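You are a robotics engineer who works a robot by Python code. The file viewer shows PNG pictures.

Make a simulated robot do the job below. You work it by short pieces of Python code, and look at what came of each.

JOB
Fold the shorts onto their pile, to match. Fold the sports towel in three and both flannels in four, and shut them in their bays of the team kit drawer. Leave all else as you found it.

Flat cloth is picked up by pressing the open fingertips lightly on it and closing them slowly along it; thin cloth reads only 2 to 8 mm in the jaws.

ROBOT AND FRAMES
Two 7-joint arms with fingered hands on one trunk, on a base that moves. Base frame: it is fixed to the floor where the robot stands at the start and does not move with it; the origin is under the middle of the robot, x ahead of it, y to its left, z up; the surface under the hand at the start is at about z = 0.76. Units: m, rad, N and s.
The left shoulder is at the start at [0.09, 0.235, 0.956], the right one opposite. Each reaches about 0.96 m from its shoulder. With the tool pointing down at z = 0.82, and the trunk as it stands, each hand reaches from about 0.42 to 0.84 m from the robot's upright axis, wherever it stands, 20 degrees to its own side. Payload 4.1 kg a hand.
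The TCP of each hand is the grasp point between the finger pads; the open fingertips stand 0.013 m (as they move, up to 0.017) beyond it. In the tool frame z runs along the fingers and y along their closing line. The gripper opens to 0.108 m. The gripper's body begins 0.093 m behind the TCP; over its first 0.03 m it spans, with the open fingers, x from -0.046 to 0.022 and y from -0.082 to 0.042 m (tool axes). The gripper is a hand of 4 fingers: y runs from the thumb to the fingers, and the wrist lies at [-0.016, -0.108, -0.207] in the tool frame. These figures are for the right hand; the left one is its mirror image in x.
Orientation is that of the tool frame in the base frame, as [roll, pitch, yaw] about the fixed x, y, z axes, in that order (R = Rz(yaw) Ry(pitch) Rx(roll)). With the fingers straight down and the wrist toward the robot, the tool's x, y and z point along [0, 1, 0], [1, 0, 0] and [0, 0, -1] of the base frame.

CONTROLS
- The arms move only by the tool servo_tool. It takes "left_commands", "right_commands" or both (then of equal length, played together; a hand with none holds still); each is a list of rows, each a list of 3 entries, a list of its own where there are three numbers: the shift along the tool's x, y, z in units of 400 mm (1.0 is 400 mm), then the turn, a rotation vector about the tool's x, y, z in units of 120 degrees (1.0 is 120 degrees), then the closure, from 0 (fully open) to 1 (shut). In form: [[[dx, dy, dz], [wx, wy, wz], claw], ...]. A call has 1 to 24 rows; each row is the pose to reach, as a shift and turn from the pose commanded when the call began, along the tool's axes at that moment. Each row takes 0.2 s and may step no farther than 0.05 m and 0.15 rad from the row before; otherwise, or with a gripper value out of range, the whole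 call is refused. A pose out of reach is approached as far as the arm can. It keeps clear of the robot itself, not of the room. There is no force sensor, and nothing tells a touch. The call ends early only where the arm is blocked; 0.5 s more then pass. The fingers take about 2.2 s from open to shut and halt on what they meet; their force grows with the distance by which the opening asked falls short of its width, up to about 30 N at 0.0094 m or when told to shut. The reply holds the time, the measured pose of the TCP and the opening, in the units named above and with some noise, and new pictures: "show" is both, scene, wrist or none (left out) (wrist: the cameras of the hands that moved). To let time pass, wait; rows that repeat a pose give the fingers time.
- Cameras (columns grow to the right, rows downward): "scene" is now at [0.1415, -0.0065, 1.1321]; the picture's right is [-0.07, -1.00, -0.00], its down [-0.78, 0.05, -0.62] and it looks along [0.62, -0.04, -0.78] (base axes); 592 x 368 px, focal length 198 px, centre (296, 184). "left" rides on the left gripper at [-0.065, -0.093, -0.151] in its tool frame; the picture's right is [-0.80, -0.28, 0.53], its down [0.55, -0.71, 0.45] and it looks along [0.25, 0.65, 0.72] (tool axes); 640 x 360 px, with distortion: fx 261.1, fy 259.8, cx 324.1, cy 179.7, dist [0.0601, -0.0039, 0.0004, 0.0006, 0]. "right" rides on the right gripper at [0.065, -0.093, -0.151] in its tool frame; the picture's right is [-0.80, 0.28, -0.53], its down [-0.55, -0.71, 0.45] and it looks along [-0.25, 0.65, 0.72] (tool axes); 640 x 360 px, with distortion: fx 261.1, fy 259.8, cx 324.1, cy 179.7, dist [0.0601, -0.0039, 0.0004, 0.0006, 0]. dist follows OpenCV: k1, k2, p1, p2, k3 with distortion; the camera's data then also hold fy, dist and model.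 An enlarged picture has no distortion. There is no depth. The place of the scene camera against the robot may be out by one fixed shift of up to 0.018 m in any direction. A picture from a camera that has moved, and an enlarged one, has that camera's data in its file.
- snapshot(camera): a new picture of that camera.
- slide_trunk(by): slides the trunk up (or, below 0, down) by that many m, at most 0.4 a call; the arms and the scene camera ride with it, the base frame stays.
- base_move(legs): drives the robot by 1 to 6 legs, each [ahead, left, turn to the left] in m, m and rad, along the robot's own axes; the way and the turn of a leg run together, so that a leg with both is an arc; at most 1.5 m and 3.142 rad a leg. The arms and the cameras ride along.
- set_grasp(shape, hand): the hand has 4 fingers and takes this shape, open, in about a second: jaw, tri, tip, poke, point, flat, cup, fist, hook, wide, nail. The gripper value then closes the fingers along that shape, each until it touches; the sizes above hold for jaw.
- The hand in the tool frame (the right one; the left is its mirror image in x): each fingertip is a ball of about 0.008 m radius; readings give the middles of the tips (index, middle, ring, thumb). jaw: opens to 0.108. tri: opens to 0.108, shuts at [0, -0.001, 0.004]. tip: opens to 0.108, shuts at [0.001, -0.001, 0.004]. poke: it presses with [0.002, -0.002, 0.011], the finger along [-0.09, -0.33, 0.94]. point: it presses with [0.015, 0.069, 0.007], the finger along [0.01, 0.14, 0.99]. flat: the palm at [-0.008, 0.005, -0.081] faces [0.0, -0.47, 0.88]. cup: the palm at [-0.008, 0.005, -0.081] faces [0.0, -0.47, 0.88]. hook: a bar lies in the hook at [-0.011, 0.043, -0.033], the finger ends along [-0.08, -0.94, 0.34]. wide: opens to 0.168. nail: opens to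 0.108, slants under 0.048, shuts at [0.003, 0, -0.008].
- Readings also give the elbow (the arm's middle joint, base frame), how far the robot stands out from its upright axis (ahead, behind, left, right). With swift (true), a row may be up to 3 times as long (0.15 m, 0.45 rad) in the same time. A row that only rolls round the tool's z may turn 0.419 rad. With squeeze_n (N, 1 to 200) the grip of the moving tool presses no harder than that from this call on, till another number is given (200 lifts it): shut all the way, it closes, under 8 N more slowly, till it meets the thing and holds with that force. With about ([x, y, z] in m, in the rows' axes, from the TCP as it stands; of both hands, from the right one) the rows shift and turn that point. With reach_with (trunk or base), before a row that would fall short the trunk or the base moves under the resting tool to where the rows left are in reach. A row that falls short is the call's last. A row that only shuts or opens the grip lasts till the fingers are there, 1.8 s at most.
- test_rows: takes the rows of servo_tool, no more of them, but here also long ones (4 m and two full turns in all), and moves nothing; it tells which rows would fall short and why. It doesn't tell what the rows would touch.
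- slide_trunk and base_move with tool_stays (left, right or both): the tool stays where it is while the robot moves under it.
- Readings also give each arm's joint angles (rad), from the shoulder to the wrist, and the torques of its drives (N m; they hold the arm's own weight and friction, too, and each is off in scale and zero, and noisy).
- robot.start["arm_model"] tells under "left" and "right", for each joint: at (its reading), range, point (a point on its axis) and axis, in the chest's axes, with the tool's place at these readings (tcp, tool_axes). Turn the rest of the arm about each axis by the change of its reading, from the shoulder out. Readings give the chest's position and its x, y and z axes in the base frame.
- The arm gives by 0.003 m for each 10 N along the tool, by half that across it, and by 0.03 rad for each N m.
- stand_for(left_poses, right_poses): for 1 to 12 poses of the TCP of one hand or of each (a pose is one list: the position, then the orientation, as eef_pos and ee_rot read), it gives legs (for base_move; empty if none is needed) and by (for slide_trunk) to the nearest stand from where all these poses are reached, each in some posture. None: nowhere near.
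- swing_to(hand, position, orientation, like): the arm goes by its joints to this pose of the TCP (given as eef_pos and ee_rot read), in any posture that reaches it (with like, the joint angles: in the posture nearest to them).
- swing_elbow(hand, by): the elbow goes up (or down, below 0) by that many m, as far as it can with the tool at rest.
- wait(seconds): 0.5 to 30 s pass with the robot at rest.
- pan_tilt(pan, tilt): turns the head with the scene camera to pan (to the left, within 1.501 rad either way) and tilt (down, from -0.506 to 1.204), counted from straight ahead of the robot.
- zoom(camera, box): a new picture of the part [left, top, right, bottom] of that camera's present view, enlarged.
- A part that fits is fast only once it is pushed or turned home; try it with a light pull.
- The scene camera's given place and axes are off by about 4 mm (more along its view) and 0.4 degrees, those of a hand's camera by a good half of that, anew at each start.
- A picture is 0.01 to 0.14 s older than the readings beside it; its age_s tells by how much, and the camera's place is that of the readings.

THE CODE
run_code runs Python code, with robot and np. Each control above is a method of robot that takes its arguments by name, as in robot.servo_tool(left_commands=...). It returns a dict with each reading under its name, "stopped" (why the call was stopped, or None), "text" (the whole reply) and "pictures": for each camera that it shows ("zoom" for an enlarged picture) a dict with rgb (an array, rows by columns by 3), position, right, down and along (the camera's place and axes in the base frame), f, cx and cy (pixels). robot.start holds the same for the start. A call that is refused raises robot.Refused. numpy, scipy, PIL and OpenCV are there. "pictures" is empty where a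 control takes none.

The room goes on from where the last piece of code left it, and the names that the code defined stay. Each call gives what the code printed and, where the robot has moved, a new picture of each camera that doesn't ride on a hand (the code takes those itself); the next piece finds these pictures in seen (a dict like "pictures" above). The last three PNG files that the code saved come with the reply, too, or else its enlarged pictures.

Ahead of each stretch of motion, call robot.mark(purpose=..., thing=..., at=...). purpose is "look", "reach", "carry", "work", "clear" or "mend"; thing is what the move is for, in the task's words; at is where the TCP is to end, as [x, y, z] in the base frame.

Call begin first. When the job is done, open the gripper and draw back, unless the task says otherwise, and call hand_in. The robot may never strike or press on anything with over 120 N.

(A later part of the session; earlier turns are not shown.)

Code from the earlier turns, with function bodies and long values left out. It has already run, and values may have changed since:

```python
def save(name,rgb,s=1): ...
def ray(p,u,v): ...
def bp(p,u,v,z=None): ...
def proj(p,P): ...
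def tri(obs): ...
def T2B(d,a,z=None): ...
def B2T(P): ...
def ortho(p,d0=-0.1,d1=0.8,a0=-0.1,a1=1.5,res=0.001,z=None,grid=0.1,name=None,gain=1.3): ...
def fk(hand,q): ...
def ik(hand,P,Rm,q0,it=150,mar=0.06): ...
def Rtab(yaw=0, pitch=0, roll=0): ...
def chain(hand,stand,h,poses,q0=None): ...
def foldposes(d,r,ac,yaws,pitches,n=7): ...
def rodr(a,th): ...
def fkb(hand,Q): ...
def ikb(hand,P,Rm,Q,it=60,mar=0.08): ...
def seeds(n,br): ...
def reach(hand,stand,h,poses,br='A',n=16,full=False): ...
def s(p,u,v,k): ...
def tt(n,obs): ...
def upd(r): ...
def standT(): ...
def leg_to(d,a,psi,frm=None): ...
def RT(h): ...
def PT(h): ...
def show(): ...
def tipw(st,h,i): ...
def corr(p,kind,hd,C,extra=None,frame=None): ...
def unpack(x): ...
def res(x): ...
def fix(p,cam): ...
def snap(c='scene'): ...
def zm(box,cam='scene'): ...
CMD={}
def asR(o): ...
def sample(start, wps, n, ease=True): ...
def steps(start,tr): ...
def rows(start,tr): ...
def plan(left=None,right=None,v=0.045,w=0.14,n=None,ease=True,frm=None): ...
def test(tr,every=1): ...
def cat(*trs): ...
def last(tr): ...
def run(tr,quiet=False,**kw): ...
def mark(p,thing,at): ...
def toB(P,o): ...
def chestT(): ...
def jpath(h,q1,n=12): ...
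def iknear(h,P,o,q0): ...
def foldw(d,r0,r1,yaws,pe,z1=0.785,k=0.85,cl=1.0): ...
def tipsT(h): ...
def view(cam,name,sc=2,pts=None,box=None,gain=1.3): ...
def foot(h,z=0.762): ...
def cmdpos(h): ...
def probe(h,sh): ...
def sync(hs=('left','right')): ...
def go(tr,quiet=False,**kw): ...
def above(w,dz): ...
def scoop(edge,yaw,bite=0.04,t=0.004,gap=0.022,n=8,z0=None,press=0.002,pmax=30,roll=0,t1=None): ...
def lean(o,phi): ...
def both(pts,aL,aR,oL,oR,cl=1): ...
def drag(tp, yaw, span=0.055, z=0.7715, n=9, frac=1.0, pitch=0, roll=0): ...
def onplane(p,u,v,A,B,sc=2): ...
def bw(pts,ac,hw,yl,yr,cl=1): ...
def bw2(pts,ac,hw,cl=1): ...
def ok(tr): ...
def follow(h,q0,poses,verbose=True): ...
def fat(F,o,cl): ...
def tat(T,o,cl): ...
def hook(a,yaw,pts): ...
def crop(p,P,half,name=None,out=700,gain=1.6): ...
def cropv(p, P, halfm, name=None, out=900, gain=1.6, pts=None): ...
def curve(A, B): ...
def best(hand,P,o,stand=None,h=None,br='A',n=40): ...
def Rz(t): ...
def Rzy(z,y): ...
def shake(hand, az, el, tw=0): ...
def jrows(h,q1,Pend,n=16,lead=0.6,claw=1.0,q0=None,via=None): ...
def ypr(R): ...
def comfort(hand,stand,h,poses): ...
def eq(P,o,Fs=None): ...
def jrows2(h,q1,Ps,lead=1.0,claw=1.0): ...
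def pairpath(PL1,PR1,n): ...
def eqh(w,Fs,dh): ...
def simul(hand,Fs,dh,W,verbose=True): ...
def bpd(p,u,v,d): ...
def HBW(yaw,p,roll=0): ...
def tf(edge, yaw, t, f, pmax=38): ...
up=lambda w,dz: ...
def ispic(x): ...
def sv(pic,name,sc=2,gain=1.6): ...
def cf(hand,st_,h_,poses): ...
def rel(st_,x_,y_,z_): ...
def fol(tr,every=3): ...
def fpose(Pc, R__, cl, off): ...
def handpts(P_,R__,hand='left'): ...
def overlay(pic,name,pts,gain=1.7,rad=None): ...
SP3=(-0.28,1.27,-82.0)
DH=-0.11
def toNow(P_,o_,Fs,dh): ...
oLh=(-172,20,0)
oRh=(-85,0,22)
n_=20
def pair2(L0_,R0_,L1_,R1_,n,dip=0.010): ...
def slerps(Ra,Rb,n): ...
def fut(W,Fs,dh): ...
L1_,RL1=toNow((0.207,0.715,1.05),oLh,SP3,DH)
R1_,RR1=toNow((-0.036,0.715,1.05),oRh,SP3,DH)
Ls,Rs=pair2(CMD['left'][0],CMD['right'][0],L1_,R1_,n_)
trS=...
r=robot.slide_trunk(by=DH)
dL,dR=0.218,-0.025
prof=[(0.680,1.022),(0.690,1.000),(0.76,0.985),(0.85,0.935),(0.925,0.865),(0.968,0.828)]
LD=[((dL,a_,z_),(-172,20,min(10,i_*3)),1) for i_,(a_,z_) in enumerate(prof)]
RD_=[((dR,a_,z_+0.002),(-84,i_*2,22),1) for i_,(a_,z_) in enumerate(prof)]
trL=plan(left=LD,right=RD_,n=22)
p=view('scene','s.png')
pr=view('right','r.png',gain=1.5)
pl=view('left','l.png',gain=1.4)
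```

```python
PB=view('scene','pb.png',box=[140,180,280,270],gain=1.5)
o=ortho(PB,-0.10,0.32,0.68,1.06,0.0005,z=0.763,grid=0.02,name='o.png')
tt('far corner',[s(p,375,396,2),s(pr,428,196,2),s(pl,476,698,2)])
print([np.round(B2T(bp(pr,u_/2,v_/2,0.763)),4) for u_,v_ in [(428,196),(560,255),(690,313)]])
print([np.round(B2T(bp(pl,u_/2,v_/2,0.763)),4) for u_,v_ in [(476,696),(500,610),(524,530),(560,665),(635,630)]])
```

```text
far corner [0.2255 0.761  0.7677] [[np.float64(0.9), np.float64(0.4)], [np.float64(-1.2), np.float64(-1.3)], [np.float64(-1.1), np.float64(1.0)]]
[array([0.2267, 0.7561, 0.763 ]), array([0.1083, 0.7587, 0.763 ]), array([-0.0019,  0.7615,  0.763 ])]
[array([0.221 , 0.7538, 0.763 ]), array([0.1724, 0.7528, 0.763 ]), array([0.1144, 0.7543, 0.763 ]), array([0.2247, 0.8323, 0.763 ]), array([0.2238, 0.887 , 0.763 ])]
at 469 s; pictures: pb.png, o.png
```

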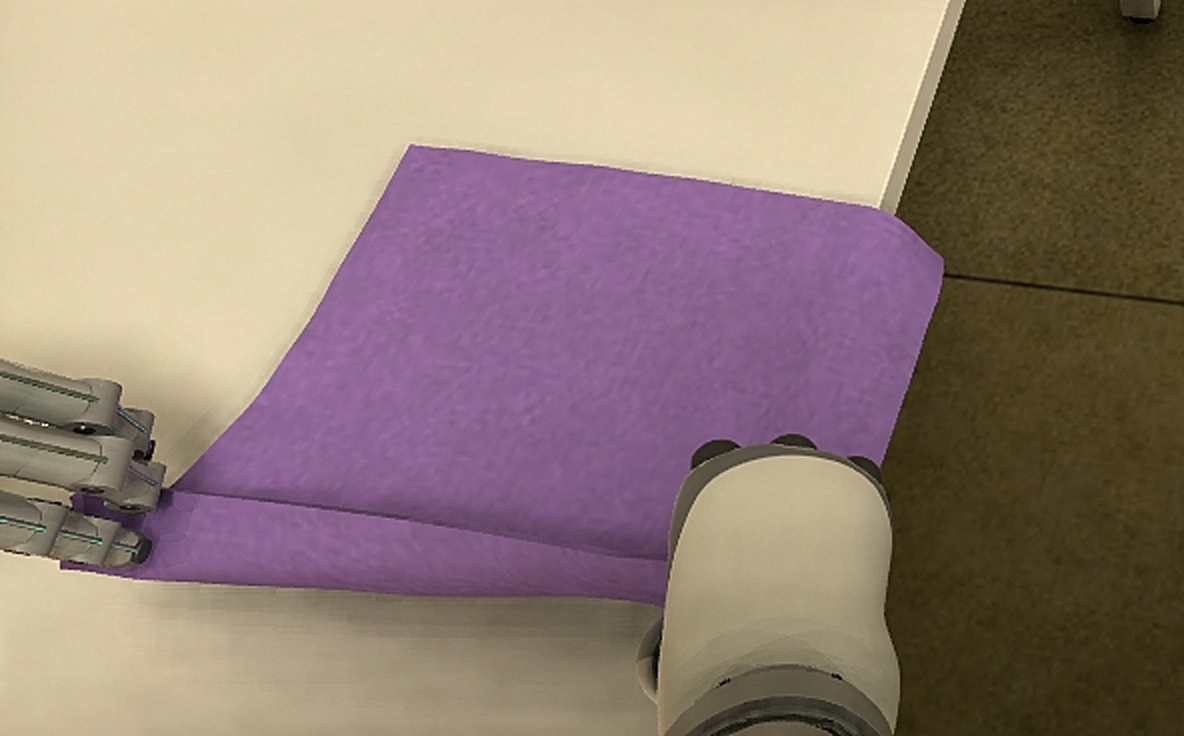

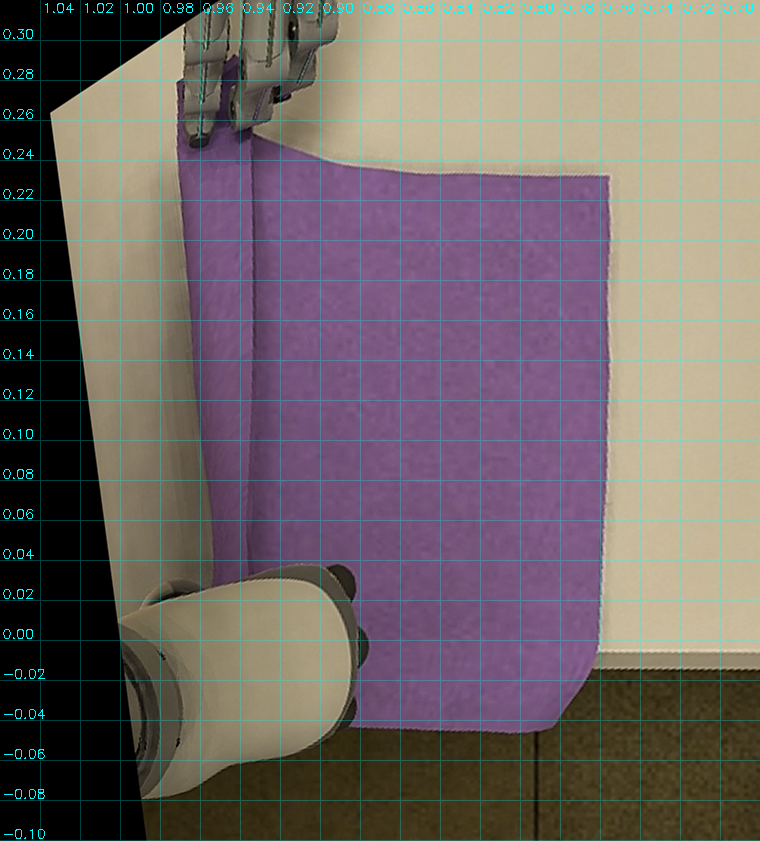

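```python
prof=[(0.935,0.852,0.2),(0.885,0.862,0.45),(0.825,0.838,0.7),(0.790,0.802,0.9),(0.780,0.787,1.0)]
LD=[((0.218-0.007*min(1,f_*1.5),a_-0.003*f_,z_),(-172,20+5*f_,10-18*f_),1) for a_,z_,f_ in prof]
RD_=[((-0.025-0.006*min(1,f_*1.5),a_+0.004*f_,z_),(-84,10-36*f_,22-6*f_),1) for a_,z_,f_ in prof]
trF=plan(left=LD,right=RD_,n=16)
fol(trF,5)
go(trF)
PB=view('scene','pb.png',box=[140,160,280,250],gain=1.5)
pr=view('right','r.png',gain=1.5); pl=view('left','l.png',gain=1.4)
```

```text
left worst 0.0
[[-0.16  1.45 -0.31  1.75  2.49 -1.06 -1.96]
 [ 0.03  1.2  -0.13  1.64  2.22 -1.39 -1.59]
 [ 0.34  0.99 -0.22  1.31  2.07 -1.61 -1.54]
 [ 0.59  0.8  -0.3   0.81  1.93 -1.78 -1.71]
 [ 0.59  0.8  -0.3   0.81  1.93 -1.78 -1.71]]
right worst 0.0
[[ 0.62  0.01 -1.7   1.91 -0.31 -1.73  2.01]
 [ 0.43 -0.06 -1.25  1.91 -0.17 -1.7   1.54]
 [ 0.58 -0.03 -1.06  1.74  0.2  -1.63  1.49]
 [ 0.75  0.04 -1.1   1.51  0.54 -1.46  1.52]
 [ 0.75  0.04 -1.1   1.51  0.54 -1.46  1.52]]
16 rows; err mm {'left': ([2.3, -0.4, -2.4], 0.2), 'right': ([0.5, -0.5, -0.4], 0.3)}
t 473.3 stand [ -0.285   1.27  -82.426] chest z 1.2417
left [0.2133 0.7766 0.7846] [-172.   25.   -8.] w 0.0001 q [ 0.65  0.92 -0.63  0.82  2.22 -1.66 -1.77] tq [17.2 16.3  6.2  4.9  0.6  0.1 -0.1]
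right [-0.0305  0.7835  0.7866] [-84. -26.  16.] w 0.0022 q [ 0.86  0.11 -1.22  1.55  0.63 -1.41  1.66] tq [20.3 -3.1  6.9  6.7 -1.3  0.2  0.1]
at 473 s; pictures: scene, pb.png, r.png, l.png
```

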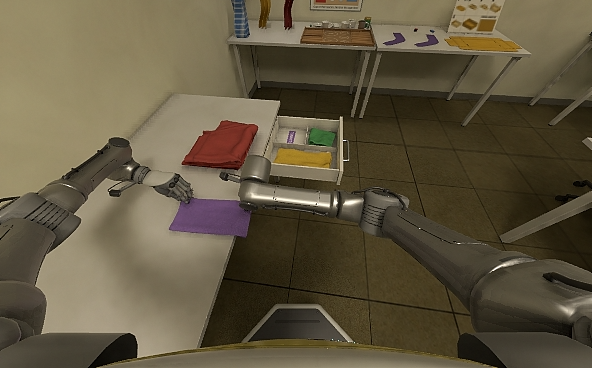

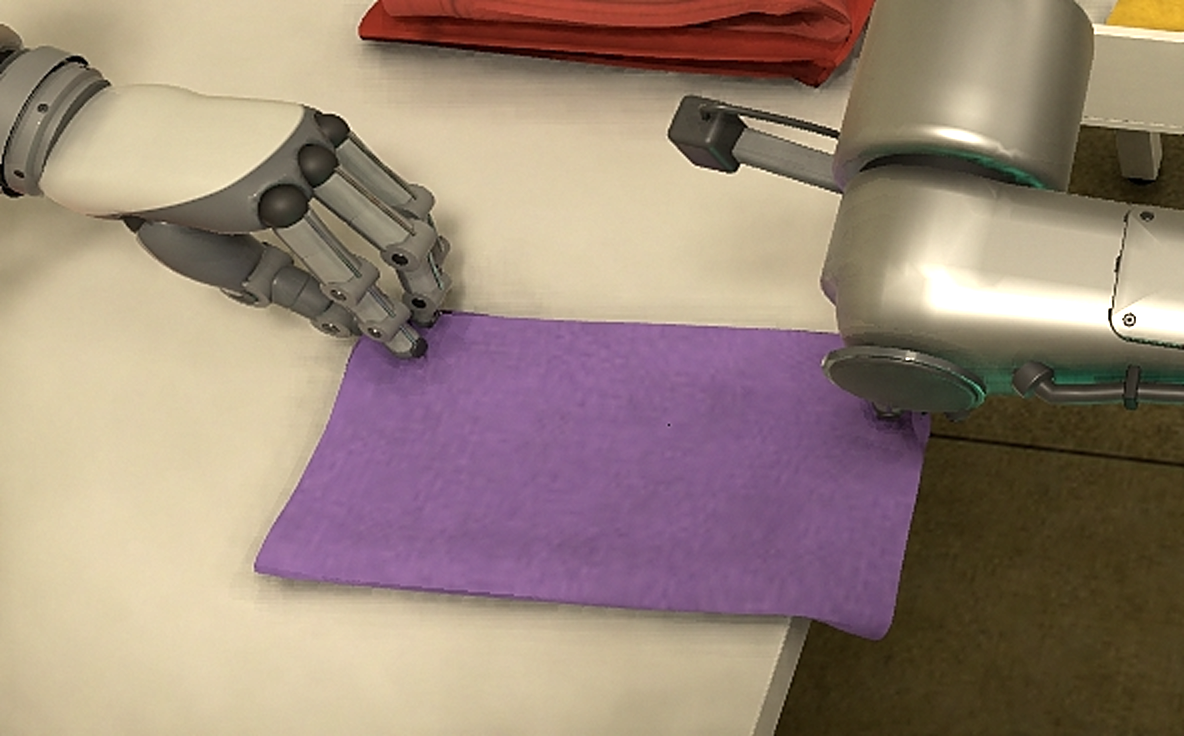

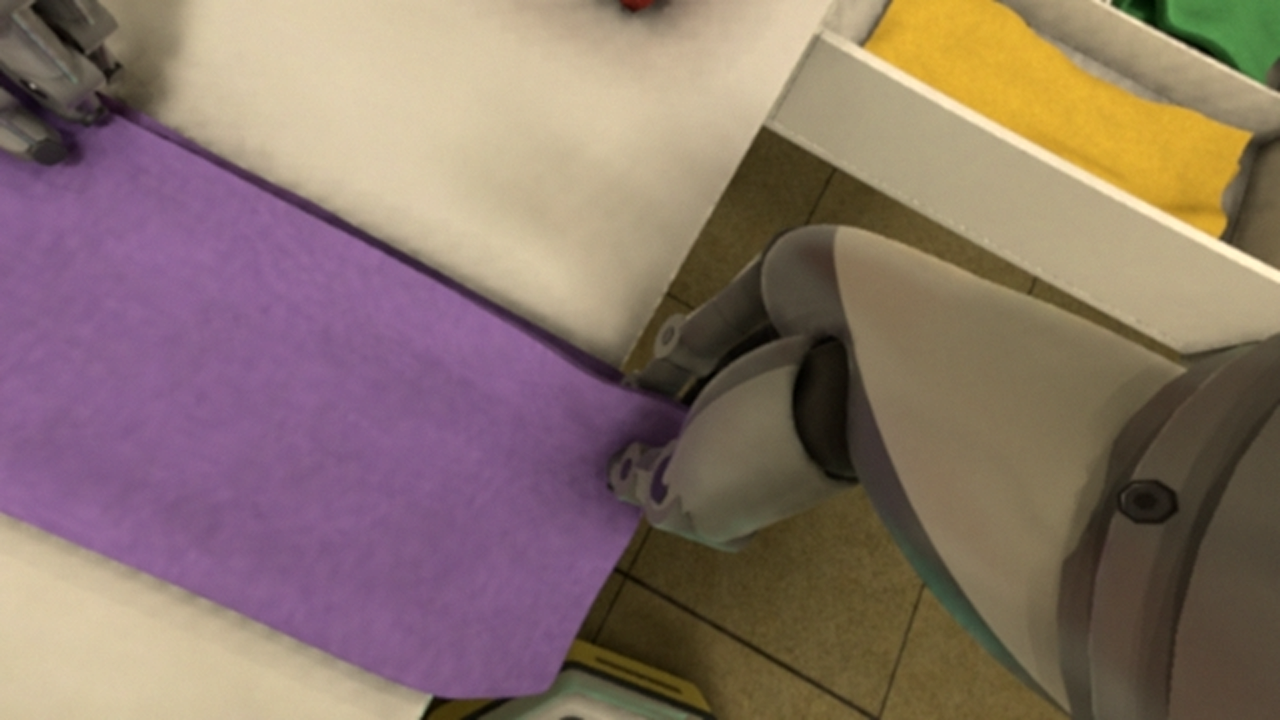

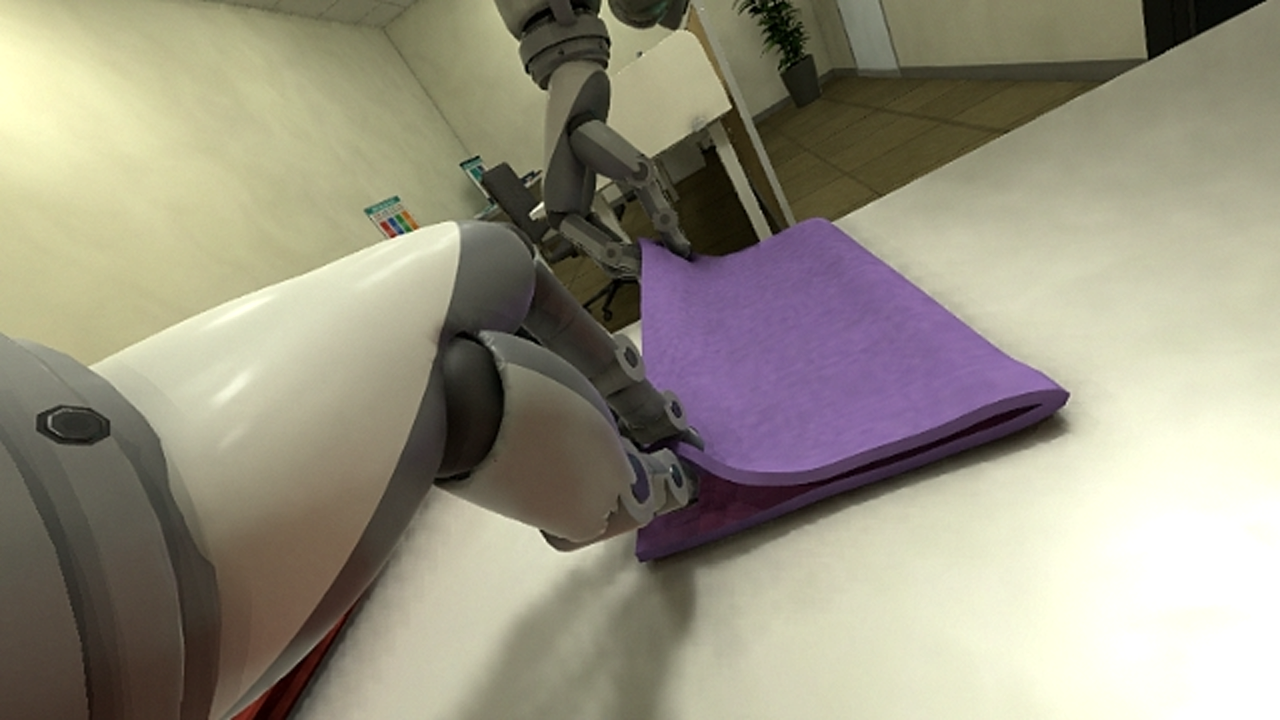

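```python
tL=tipsT('left'); tR=tipsT('right')
RLc,RRc=CMD['left'][1],CMD['right'][1]
FLc=CMD['left'][0]+RLc@np.array([0,0.008,0.0042]); TRc=CMD['right'][0]+RRc@np.array([0,-0.008,0.003])
L=[fat(FLc+[0.0,0,-0.001],(-172,15,-8),0.66)]
R_=[tat(TRc+[0,0,0.0],(-84,-10,16),0.70)]
t1=plan(left=L,right=R_,n=6,ease=False)
L2=[fat(FLc+[0.012,0,0.03],(-170,14,-8),0.66),fat(FLc+[0.01,0.01,0.12],(-160,10,-8),0.66)]
R2=[tat(TRc+[-0.004,-0.006,0.03],(-82,-8,16),0.68),tat(TRc+[-0.05,0.0,0.10],(-65,0,12),0.62)]
t2=plan(left=L2,right=R2,frm=last(t1),n=7)
tr=cat(t1,t2); fol(tr,6)
mark('clear','purple flannel',list(R2[-1][0]))
go(tr)
PB=view('scene','pb.png',box=[140,160,280,250],gain=1.5)
pr=view('right','r.png',gain=1.5); pl=view('left','l.png',gain=1.4)
```

```text
left worst 0.0
[[ 0.64  0.91 -0.58  0.85  2.15 -1.66 -1.74]
 [ 0.57  0.93 -0.45  1.03  1.95 -1.62 -1.59]
 [ 0.41  1.17 -0.3   1.5   2.02 -1.46 -1.16]
 [ 0.41  1.17 -0.3   1.5   2.02 -1.46 -1.16]]
right worst 0.0
[[ 0.86  0.12 -1.24  1.56  0.6  -1.38  1.67]
 [ 0.81  0.13 -1.29  1.61  0.31 -1.38  1.7 ]
 [ 0.9   0.31 -1.27  1.94  0.35 -1.41  1.44]
 [ 0.9   0.31 -1.27  1.94  0.35 -1.41  1.44]]
13 rows; err mm {'left': ([-0.9, -2.0, -0.4], 0.3), 'right': ([2.3, -1.5, -0.0], 0.3)}
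t 477.4 stand [ -0.285   1.27  -82.426] chest z 1.2412
left [0.2363 0.7929 0.9057] [-160.   10.   -8.] w 0.0335 q [ 0.57  1.33 -0.65  1.48  2.26 -1.28 -1.28] tq [15.  17.9 10.1  1.5  0.5  0.1 -0. ]
right [-0.0673  0.7649  0.8908] [-65.  -0.  12.] w 0.0411 q [ 0.97  0.33 -1.34  1.94  0.38 -1.38  1.52] tq [20.3  0.4  8.6  5.9 -1.5  0.4  0.1]
at 477 s; pictures: scene, pb.png, r.png, l.png
```

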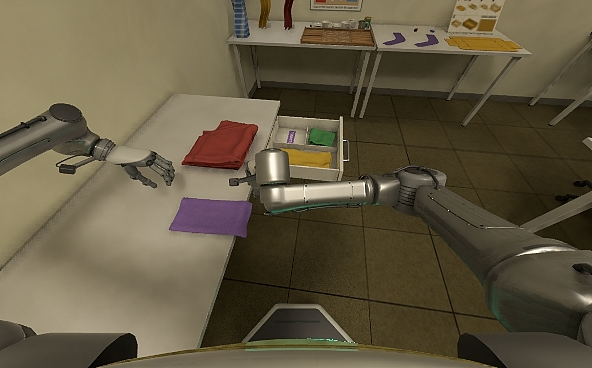

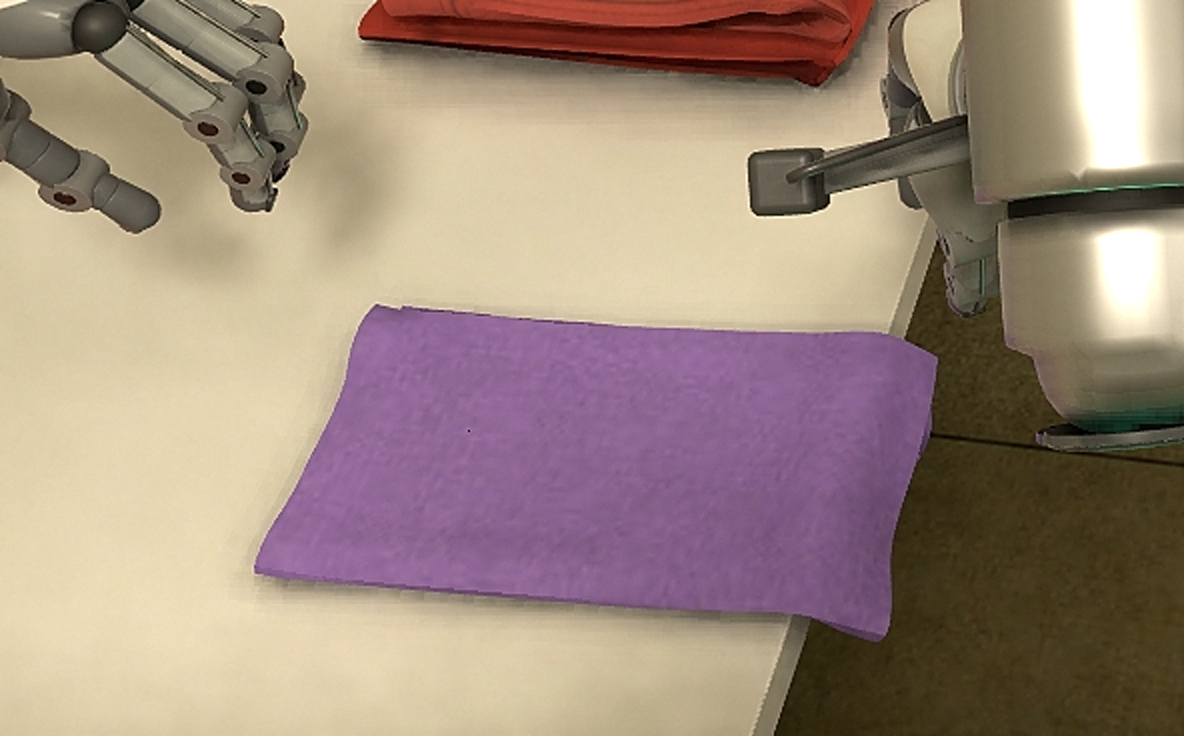

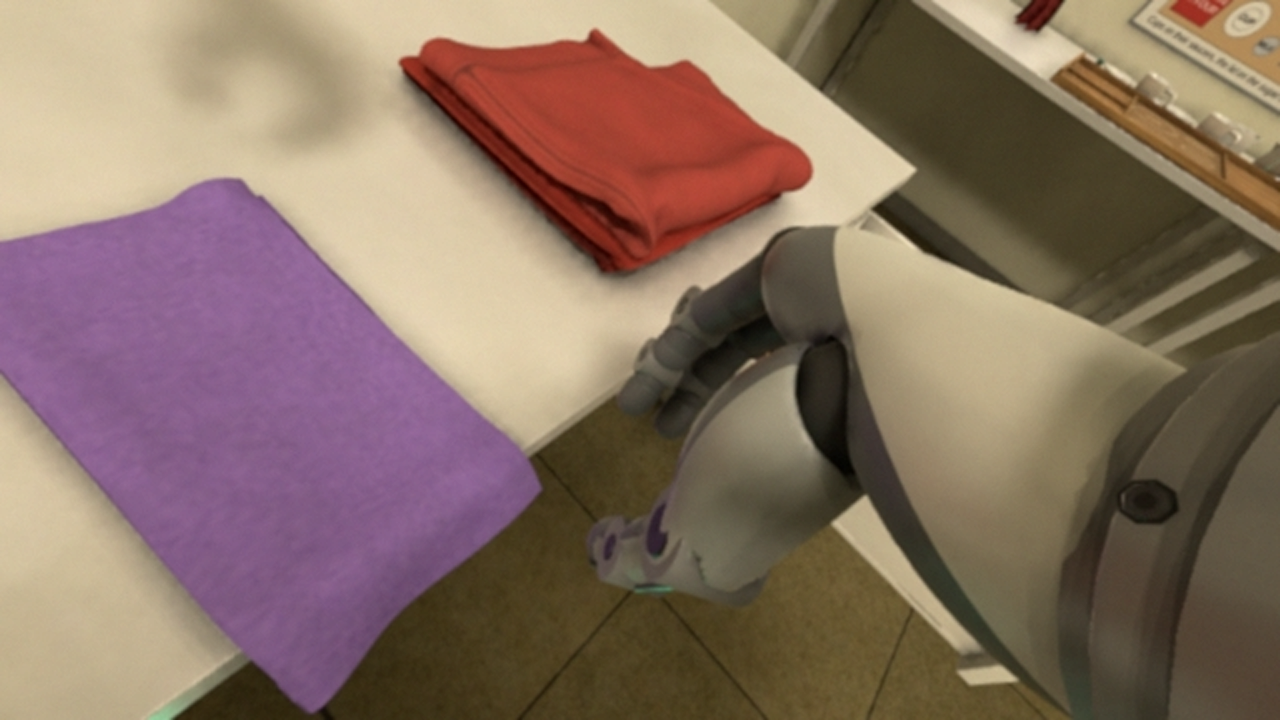

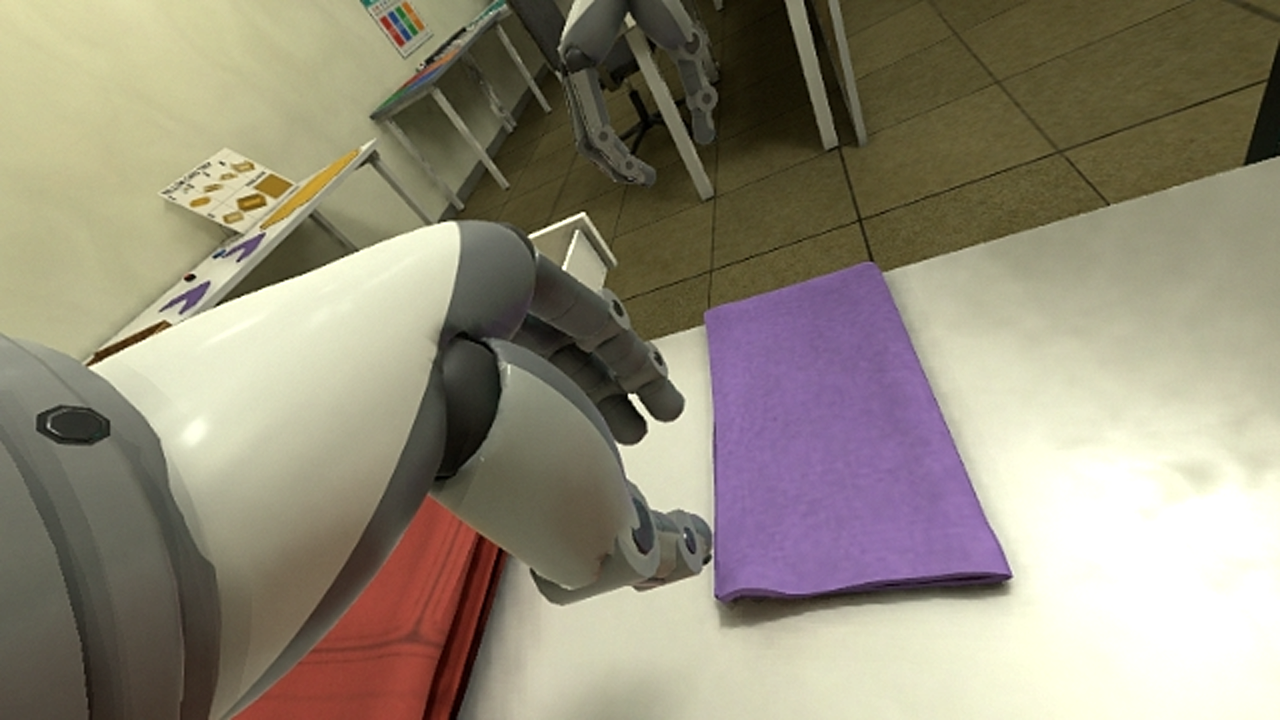

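```python
PA=view('left','pa.png',box=[335,270,425,320],gain=1.6)
o=ortho(PB,-0.10,0.30,0.70,0.96,0.0005,z=0.768,grid=0.02,name='o.png')
o=ortho(pr,-0.10,0.30,0.70,0.96,0.0005,z=0.768,grid=0.02,name='o2.png')
tt('near right',[s(PB,936,358,2),s(pr,541,489,2)])
tt('near left',[s(PB,885,636,2),s(pr,316,712,2)])
```

```text
near right [-0.0276  0.7411  0.7459] [[np.float64(1.2), np.float64(-0.9)], [np.float64(-1.1), np.float64(0.0)]]
near left [-0.0398  0.876   0.7321] [[np.float64(2.4), np.float64(-0.7)], [np.float64(-2.3), np.float64(-0.7)]]
at 477 s; pictures: pa.png, o.png, o2.png
```

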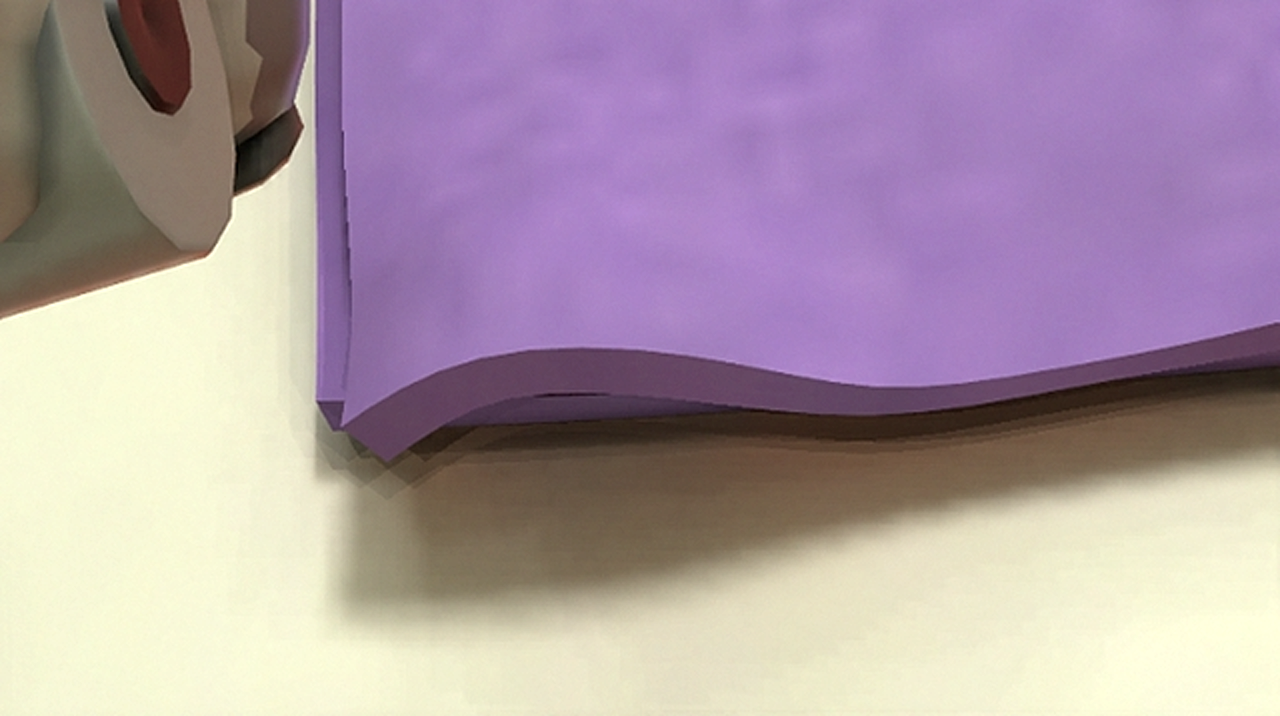

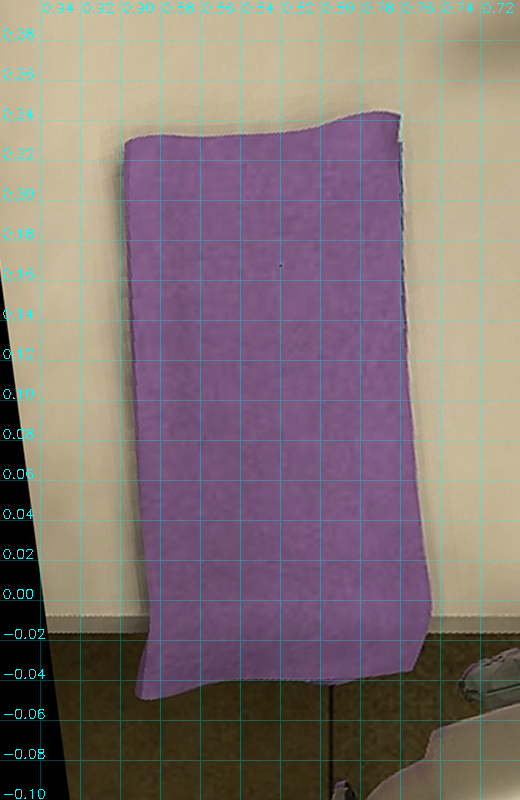

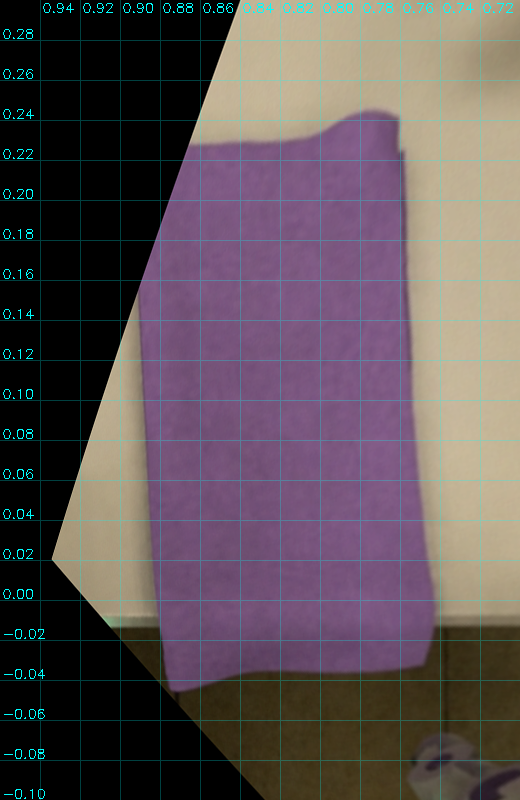

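```python
def pw(W):
    for w_ in W:
        R__=asR(w_[1]); th_=np.array(w_[0])+R__@np.array([0,-(0.108*(1-w_[2])+0.016)/2,0.003])
        print('  tcp',np.round(w_[0],4),'thumb',np.round(th_,4),ypr(R__),round(float(w_[2]),2))
for nm in ('HK','FL','PK','P1','aC','eG','aG','PKr','HB','HBW','AC'):
    v_=globals()[nm]
    try:
        if isinstance(v_,list): print(nm); pw(v_)
        else: print(nm,v_)
    except Exception as e_: print(nm,'?',str(v_)[:200])
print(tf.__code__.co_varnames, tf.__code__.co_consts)
```

```text
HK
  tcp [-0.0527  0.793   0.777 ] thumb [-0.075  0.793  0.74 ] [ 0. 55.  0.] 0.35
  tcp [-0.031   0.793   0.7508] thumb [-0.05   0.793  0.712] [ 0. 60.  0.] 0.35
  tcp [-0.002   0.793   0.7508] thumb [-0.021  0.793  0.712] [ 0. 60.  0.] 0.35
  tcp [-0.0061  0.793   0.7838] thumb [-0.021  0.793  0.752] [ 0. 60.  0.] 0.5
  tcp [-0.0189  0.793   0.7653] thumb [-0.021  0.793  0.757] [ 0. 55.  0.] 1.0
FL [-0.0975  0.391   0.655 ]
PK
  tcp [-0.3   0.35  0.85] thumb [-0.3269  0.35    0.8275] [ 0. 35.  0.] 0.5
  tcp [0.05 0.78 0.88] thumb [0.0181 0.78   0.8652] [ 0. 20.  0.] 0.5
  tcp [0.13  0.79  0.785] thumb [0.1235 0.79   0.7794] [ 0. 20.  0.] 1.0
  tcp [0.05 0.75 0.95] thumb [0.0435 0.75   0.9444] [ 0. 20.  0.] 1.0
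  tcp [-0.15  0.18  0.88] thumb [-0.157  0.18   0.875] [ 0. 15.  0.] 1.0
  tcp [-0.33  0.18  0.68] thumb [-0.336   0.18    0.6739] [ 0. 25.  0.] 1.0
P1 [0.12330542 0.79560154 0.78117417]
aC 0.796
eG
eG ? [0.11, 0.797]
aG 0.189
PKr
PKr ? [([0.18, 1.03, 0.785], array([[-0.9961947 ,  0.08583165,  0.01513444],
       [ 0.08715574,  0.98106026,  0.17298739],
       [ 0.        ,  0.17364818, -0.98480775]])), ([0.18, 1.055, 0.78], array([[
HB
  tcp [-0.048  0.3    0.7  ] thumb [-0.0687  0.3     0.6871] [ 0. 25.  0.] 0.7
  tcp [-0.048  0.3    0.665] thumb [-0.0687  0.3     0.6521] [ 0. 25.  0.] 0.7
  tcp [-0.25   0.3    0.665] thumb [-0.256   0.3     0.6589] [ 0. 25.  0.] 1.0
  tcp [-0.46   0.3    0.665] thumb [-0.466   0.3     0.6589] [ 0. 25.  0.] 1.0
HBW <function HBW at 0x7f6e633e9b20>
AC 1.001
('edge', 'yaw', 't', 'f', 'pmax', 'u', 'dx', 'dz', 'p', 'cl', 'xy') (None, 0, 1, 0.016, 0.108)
at 477 s; pictures: none, as the robot has not moved
```

```python
aC=0.817
HKp=hook(aC,2,[(-0.085,0.735,0.33,58),(-0.048,0.708,0.33,62),(-0.0205,0.709,0.33,62),(-0.023,0.752,0.5,62),(-0.023,0.756,1.0,57)])
ARC=[((-0.006,aC,0.805),(2,50,0),1),((0.03,aC,0.85),(2,35,0),1),((0.075,aC+0.002,0.872),(2,18,0),1),((0.122,aC+0.004,0.863),(2,0,0),1),((0.162,aC+0.006,0.83),(2,-16,0),1),((0.18,aC+0.007,0.798),(2,-27,0),1)]
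ps_=[(w_[0],w_[1]) for w_ in (HKp[0],HKp[2],ARC[2],ARC[-1])]
for st_,h_ in [((-0.285,1.27,-82),0.2),((-0.30,1.20,-65),0.3),((-0.30,1.20,-65),0.2),((-0.34,1.16,-57),0.2),((-0.34,1.16,-57),0.3)]:
    cf('right',st_,h_,ps_)
```

```text
right (-0.285, 1.27, -82) 0.2
    [ 0.47  0.38 -1.1   1.49 -0.38  0.48  0.96] 100.10 elbow [-0.59  0.96  0.83]
    [ 0.58  0.27 -1.29  1.36  0.13  0.51  0.51] 100.16 elbow [-0.53  0.94  0.84]
    [ 1.37  0.26 -1.5   1.71  0.84 -0.48  0.6 ] 0.24 elbow [-0.43  0.78  1.08]
    [ 1.59 -0.32 -1.39  0.83  1.42 -1.11  0.1 ] 101.07 elbow [-0.21  0.9   1.14]
right (-0.3, 1.2, -65) 0.3
    [-0.06  0.25 -0.46  1.79  1.84 -0.69 -1.59] 0.44 elbow [-0.56  1.    0.87]
    [ 0.01  0.07 -0.4   1.53  1.92 -0.79 -1.8 ] 0.61 elbow [-0.49  1.    0.86]
    [ 0.86  0.39 -1.35  1.88  0.38 -0.73  0.67] 0.20 elbow [-0.42  0.72  1.02]
    [ 1.42 -0.32 -1.61  0.69  1.51 -1.04  0.14] 101.16 elbow [-0.15  0.85  1.15]
right (-0.3, 1.2, -65) 0.2
    [ 0.34  0.71 -0.9   2.01  2.72 -0.13 -2.01] 1.16 elbow [-0.63  0.81  0.86]
    [ 0.92  0.58 -1.77  1.5  -1.87 -0.84  2.92] 1.35 elbow [-0.48  0.7   0.95]
    [ 1.08  0.47 -1.34  2.03  0.5  -0.83  0.82] 0.28 elbow [-0.41  0.68  1.  ]
    [ 1.48 -0.2  -1.36  0.94  1.36 -1.26  0.25] 0.85 elbow [-0.16  0.81  1.08]
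right (-0.34, 1.16, -57) 0.2
    [ 0.54  0.78 -1.35  1.81 -1.95 -0.5   2.71] 1.00 elbow [-0.59  0.68  0.91]
    [ 0.77  0.61 -1.64  1.57 -1.8  -0.79  2.73] 1.04 elbow [-0.49  0.66  0.92]
    [ 1.03  0.47 -1.31  2.07  0.39 -0.95  0.92] 0.33 elbow [-0.38  0.63  0.98]
    [ 1.5  -0.13 -1.42  0.97  1.4  -1.23  0.37] 0.75 elbow [-0.16  0.77  1.09]
right (-0.34, 1.16, -57) 0.3
    [-0.14  0.26 -0.5   1.87  1.82 -0.53 -1.61] 0.47 elbow [-0.59  0.95  0.87]
    [-0.16 -0.32 -0.01  1.61  1.49 -1.11 -1.77] 1.16 elbow [-0.41  1.06  0.88]
    [ 0.86  0.42 -1.38  1.9   0.22 -0.8   0.87] 0.22 elbow [-0.4   0.67  1.02]
    [ 1.33 -0.31 -1.42  0.64  1.29 -1.13  0.2 ] 1.07 elbow [-0.15  0.83  1.12]
at 477 s; pictures: none, as the robot has not moved
```

```python
PRE=hook(aC,2,[(-0.10,0.79,0.35,45)])
for Fs_,dh_ in [((-0.34,1.16,-57),-0.10),((-0.34,1.16,-57),-0.04),((-0.32,1.17,-50),-0.10),((-0.32,1.17,-50),-0.04),((-0.30,1.16,-60),-0.08),((-0.36,1.18,-42),-0.08)]:
    print(Fs_,dh_,end=' ')
    simul('right',Fs_,dh_,PRE+HKp+ARC)
```

```text
(-0.34, 1.16, -57) -0.1 (-0.34, 1.16, -57) -0.1 n 26 worst 0.000 q5 [ 0.2 -0.1 -0.5 -0.8 -0.7 -0.5  0.2  0.8  1.4] q6 [-1.3 -1.1 -0.6  0.2  0.3 -0.4 -0.8 -0.9 -1.1] q7 [1.5 1.3 1.2 1.  0.9 1.3 1.2 1.  0.6] | every row is in reach
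(-0.34, 1.16, -57) -0.04 (-0.34, 1.16, -57) -0.04 n 26 worst 0.000 q5 [ 0.2 -0.2 -0.6 -0.8 -0.7 -0.6  0.1  0.7  1.3] q6 [-1.3 -1.  -0.4  0.4  0.4 -0.3 -0.7 -0.9 -1. ] q7 [1.5 1.3 1.2 0.9 0.8 1.2 1.2 1.  0.6] | every row is in reach
(-0.32, 1.17, -50) -0.1 (-0.32, 1.17, -50) -0.1 n 29 worst 0.000 q5 [ 0.2 -0.2 -0.5 -0.8 -0.7 -0.8 -0.3  0.3  0.9  1.3] q6 [-1.4 -1.1 -0.6  0.1  0.4  0.1 -0.7 -0.9 -1.  -1.1] q7 [1.5 1.3 1.3 1.2 0.9 1.1 1.3 1.1 1.  0.7] | every row is in reach
(-0.32, 1.17, -50) -0.04 (-0.32, 1.17, -50) -0.04 n 28 worst 0.000 q5 [ 0.2 -0.2 -0.7 -0.9 -0.7 -0.8 -0.3  0.3  0.9  1.3] q6 [-1.3 -1.  -0.4  0.4  0.5  0.1 -0.6 -0.9 -1.  -1.2] q7 [1.5 1.3 1.3 1.1 0.8 1.1 1.2 1.1 0.9 0.6] | every row is in reach
(-0.3, 1.16, -60) -0.08 (-0.3, 1.16, -60) -0.08 n 23 worst 0.000 q5 [ 0.2 -0.2 -0.6 -0.7 -0.7 -0.1  0.6  1.3] q6 [-1.3 -0.9 -0.3  0.5  0.1 -0.7 -0.9 -1. ] q7 [1.5 1.3 1.2 0.8 1.1 1.3 1.1 0.7] | every row is in reach
(-0.36, 1.18, -42) -0.08 (-0.36, 1.18, -42) -0.08 n 33 worst 0.000 q5 [ 0.2 -0.1 -0.5 -0.9 -0.8 -0.7 -0.7 -0.2  0.3  0.8  1.1] q6 [-1.3 -1.1 -0.7 -0.1  0.5  0.3 -0.2 -0.7 -0.9 -1.1 -1.1] q7 [1.5 1.4 1.3 1.3 0.9 0.9 1.2 1.2 1.1 0.9 0.7] | every row is in reach
at 477 s; pictures: scene
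```

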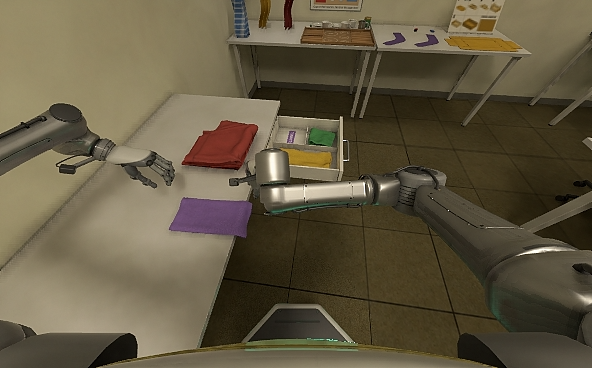

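```python
SP4=(-0.31,1.16,-58.0); DH=-0.09
cur=tuple(standT())
w_=hook(aC,2,[(-0.105,0.80,0.35,42)])[0]
Pn,Rn=toNow(w_[0],w_[1],SP4,DH)
tr=plan(right=[(Pn,Rn,0.35)],left=[(rel(cur,0.44,0.50,1.06),(cur[2]-70,10,-8),0.66)])
fol(tr,20)
mark('reach','purple flannel',[-0.02,aC,0.76])
go(tr,quiet=True)
r=robot.base_move(legs=[leg_to(*SP4)]);upd(r);sync();print(r['stopped'])
r=robot.slide_trunk(by=DH);upd(r);sync();print(r['stopped']);show()
pr=view('right','r.png',gain=1.5); pl=view('left','l.png',gain=1.4); p=view('scene','s.png')
```

```text
left worst 0.0
[[ 0.54  1.34 -0.6   1.51  2.23 -1.3  -1.25]
 [-0.1   1.61  0.18  1.77  2.41 -1.35 -1.07]]
right worst 0.0
[[ 0.93  0.37 -1.34  1.99  0.32 -1.35  1.5 ]
 [ 0.32  0.84 -1.19  2.24 -0.53 -0.32  1.14]]
None
None
t 483.3 stand [ -0.302   1.157 -57.732] chest z 1.1516
left [0.3471 1.0519 0.9722] [-128.   10.   -8.] w 0.0336 q [ 0.32  1.88 -0.49  1.74  2.71 -1.2  -1.34] tq [ 8.4 18.6  9.3 -2.   0.4  0.2 -0. ]
right [-0.0737  0.8175  0.8326] [ 2. 42.  0.] w 0.0694 q [ 0.41  0.88 -1.27  2.22 -0.72 -0.34  1.4 ] tq [11.4  6.1  6.1  8.4 -0.6  0.3  0.2]
at 483 s; pictures: scene, r.png, l.png, s.png
```

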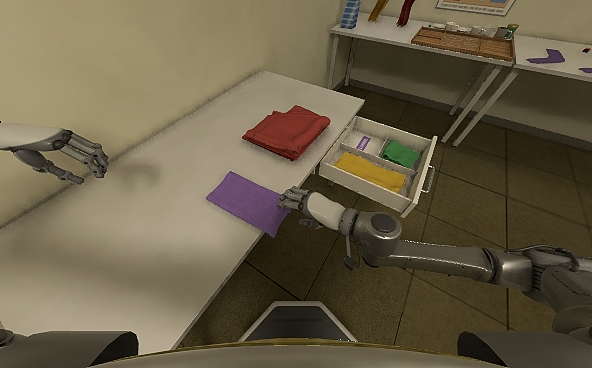

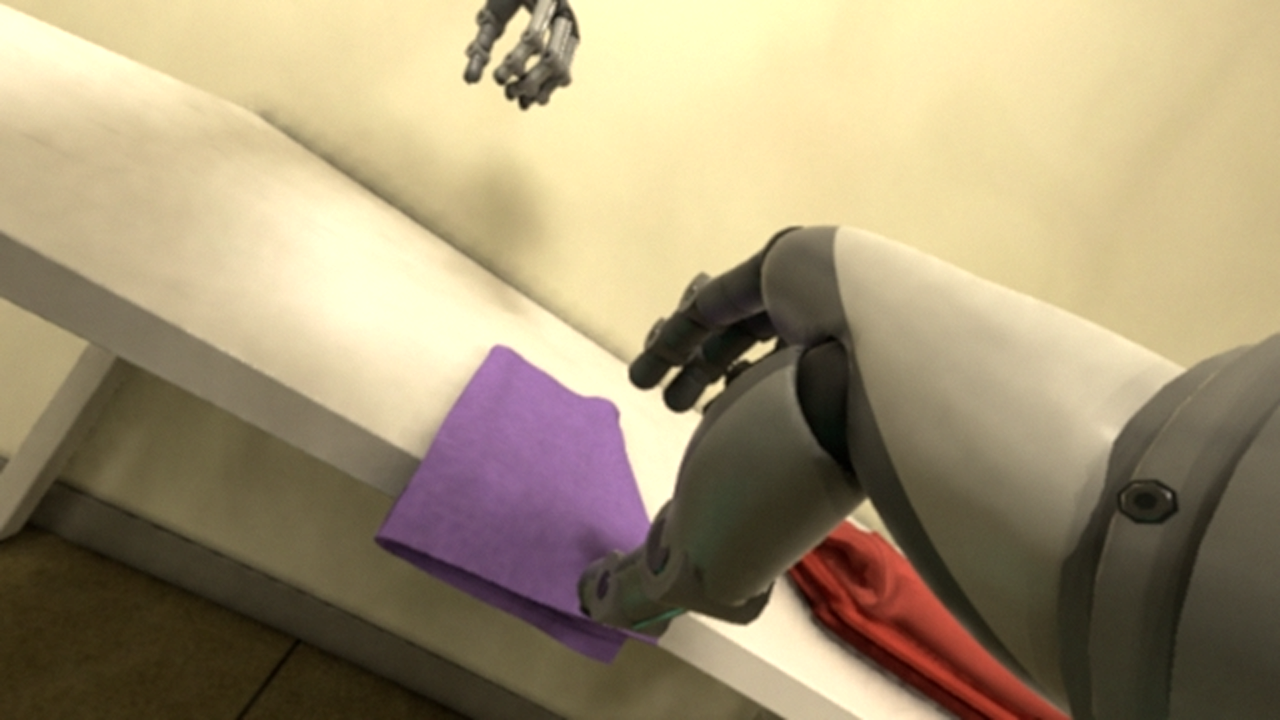

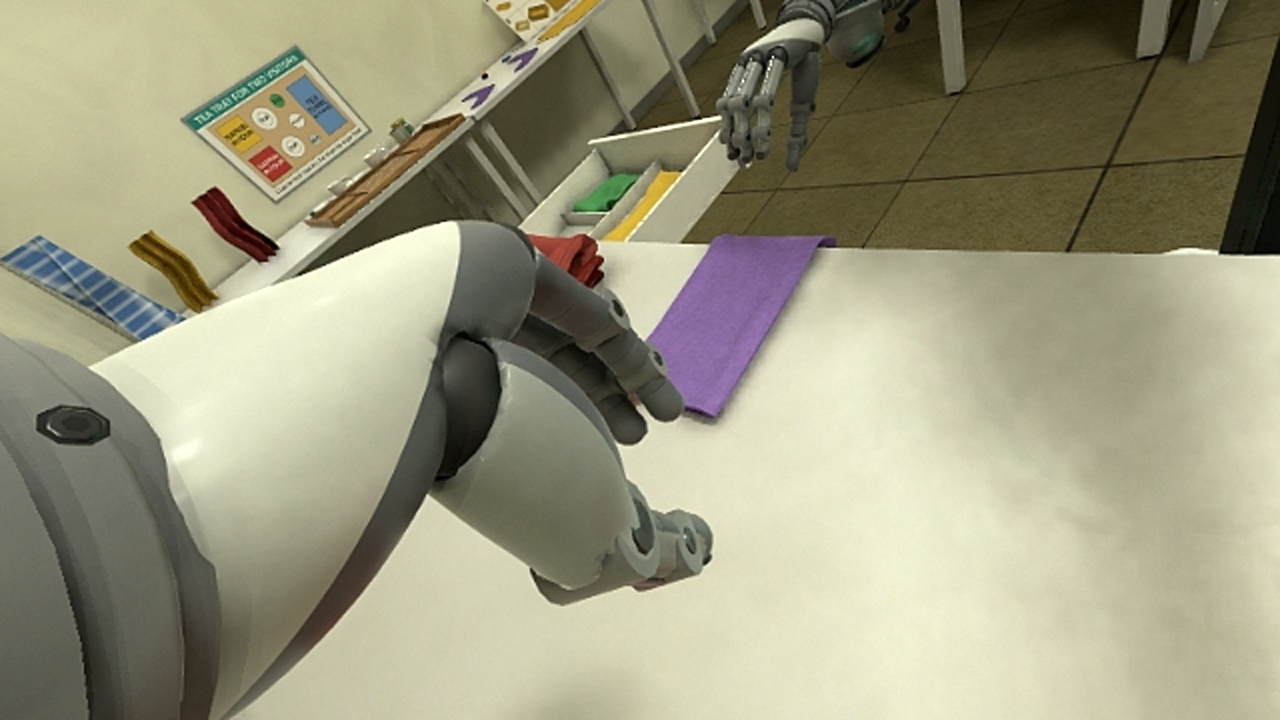

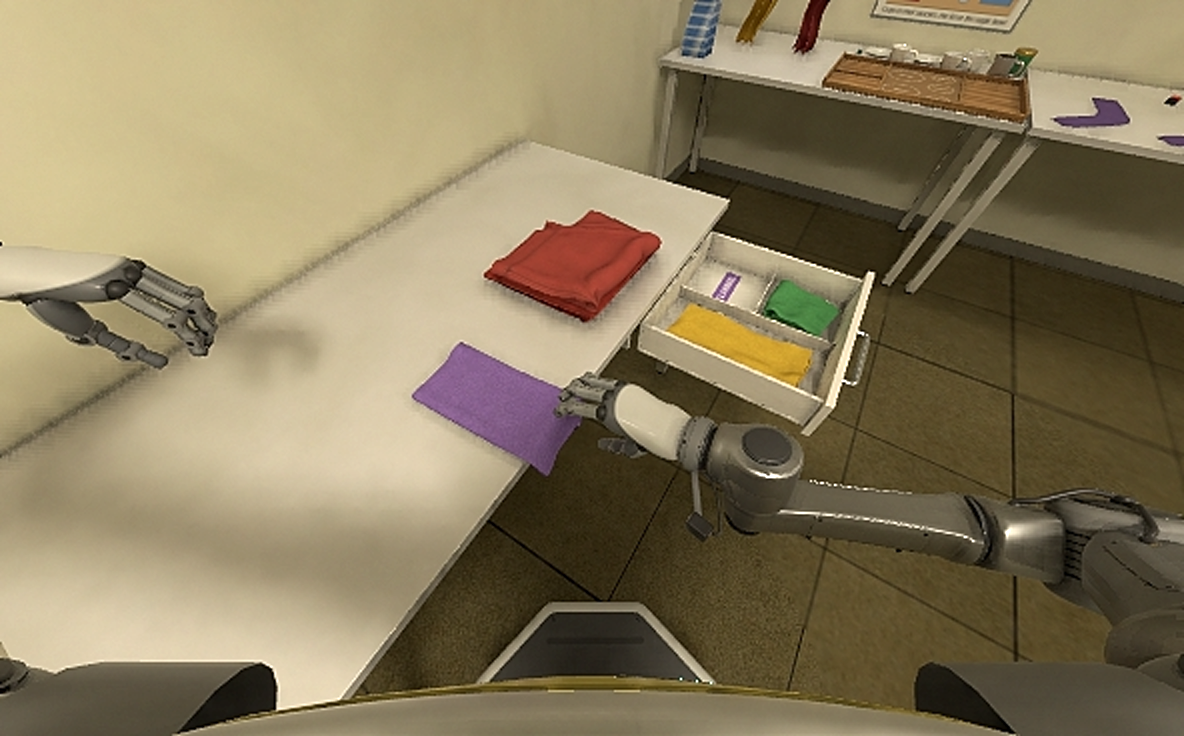

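```python
PC=view('right','pc.png',box=[175,215,345,340],gain=1.7)
tt('bottom corner',[s(pr,610,662,2),s(PB,931,436,2)])
tt('top corner',[s(pr,656,642,2),s(PB,936,358,2)])
tt('fold corner',[s(pr,376,540,2),s(PB,885,638,2),s(p,547,473,2)])
for uv_ in [(480,592),(520,612),(560,636)]:
    print(uv_,[np.round(B2T(bpd(pr,uv_[0]/2,uv_[1]/2,d_)),3) if False else np.round(bpd(pr,uv_[0]/2,uv_[1]/2,d_),3) for d_ in (-0.025,-0.032,-0.04)])
print('edge',[np.round(B2T(bp(pr,u_/2,v_/2,0.759)),4) for u_,v_ in [(0,236),(200,340),(418,458)]])
```

```text
bottom corner [-0.0323  0.7682  0.733 ] [[np.float64(-8.9), np.float64(-2.5)], [np.float64(3.4), np.float64(-8.4)]]
top corner [-0.0291  0.7455  0.7523] [[np.float64(-0.3), np.float64(-0.1)], [np.float64(0.2), np.float64(-0.3)]]
fold corner [-0.0378  0.8773  0.7378] [[np.float64(0.7), np.float64(0.3)], [np.float64(-1.6), np.float64(-3.0)], [np.float64(0.0), np.float64(1.1)]]
(480, 592) [array([-0.025,  0.827,  0.73 ]), array([-0.032,  0.829,  0.735]), array([-0.04,  0.83,  0.74])]
(520, 612) [array([-0.025,  0.806,  0.73 ]), array([-0.032,  0.808,  0.735]), array([-0.04 ,  0.811,  0.741])]
(560, 636) [array([-0.025,  0.784,  0.729]), array([-0.032,  0.786,  0.734]), array([-0.04,  0.79,  0.74])]
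edge [array([-0.0075,  1.0511,  0.759 ]), array([-0.0054,  0.9821,  0.759 ]), array([-0.0038,  0.8842,  0.759 ])]
at 483 s; pictures: pc.png
```

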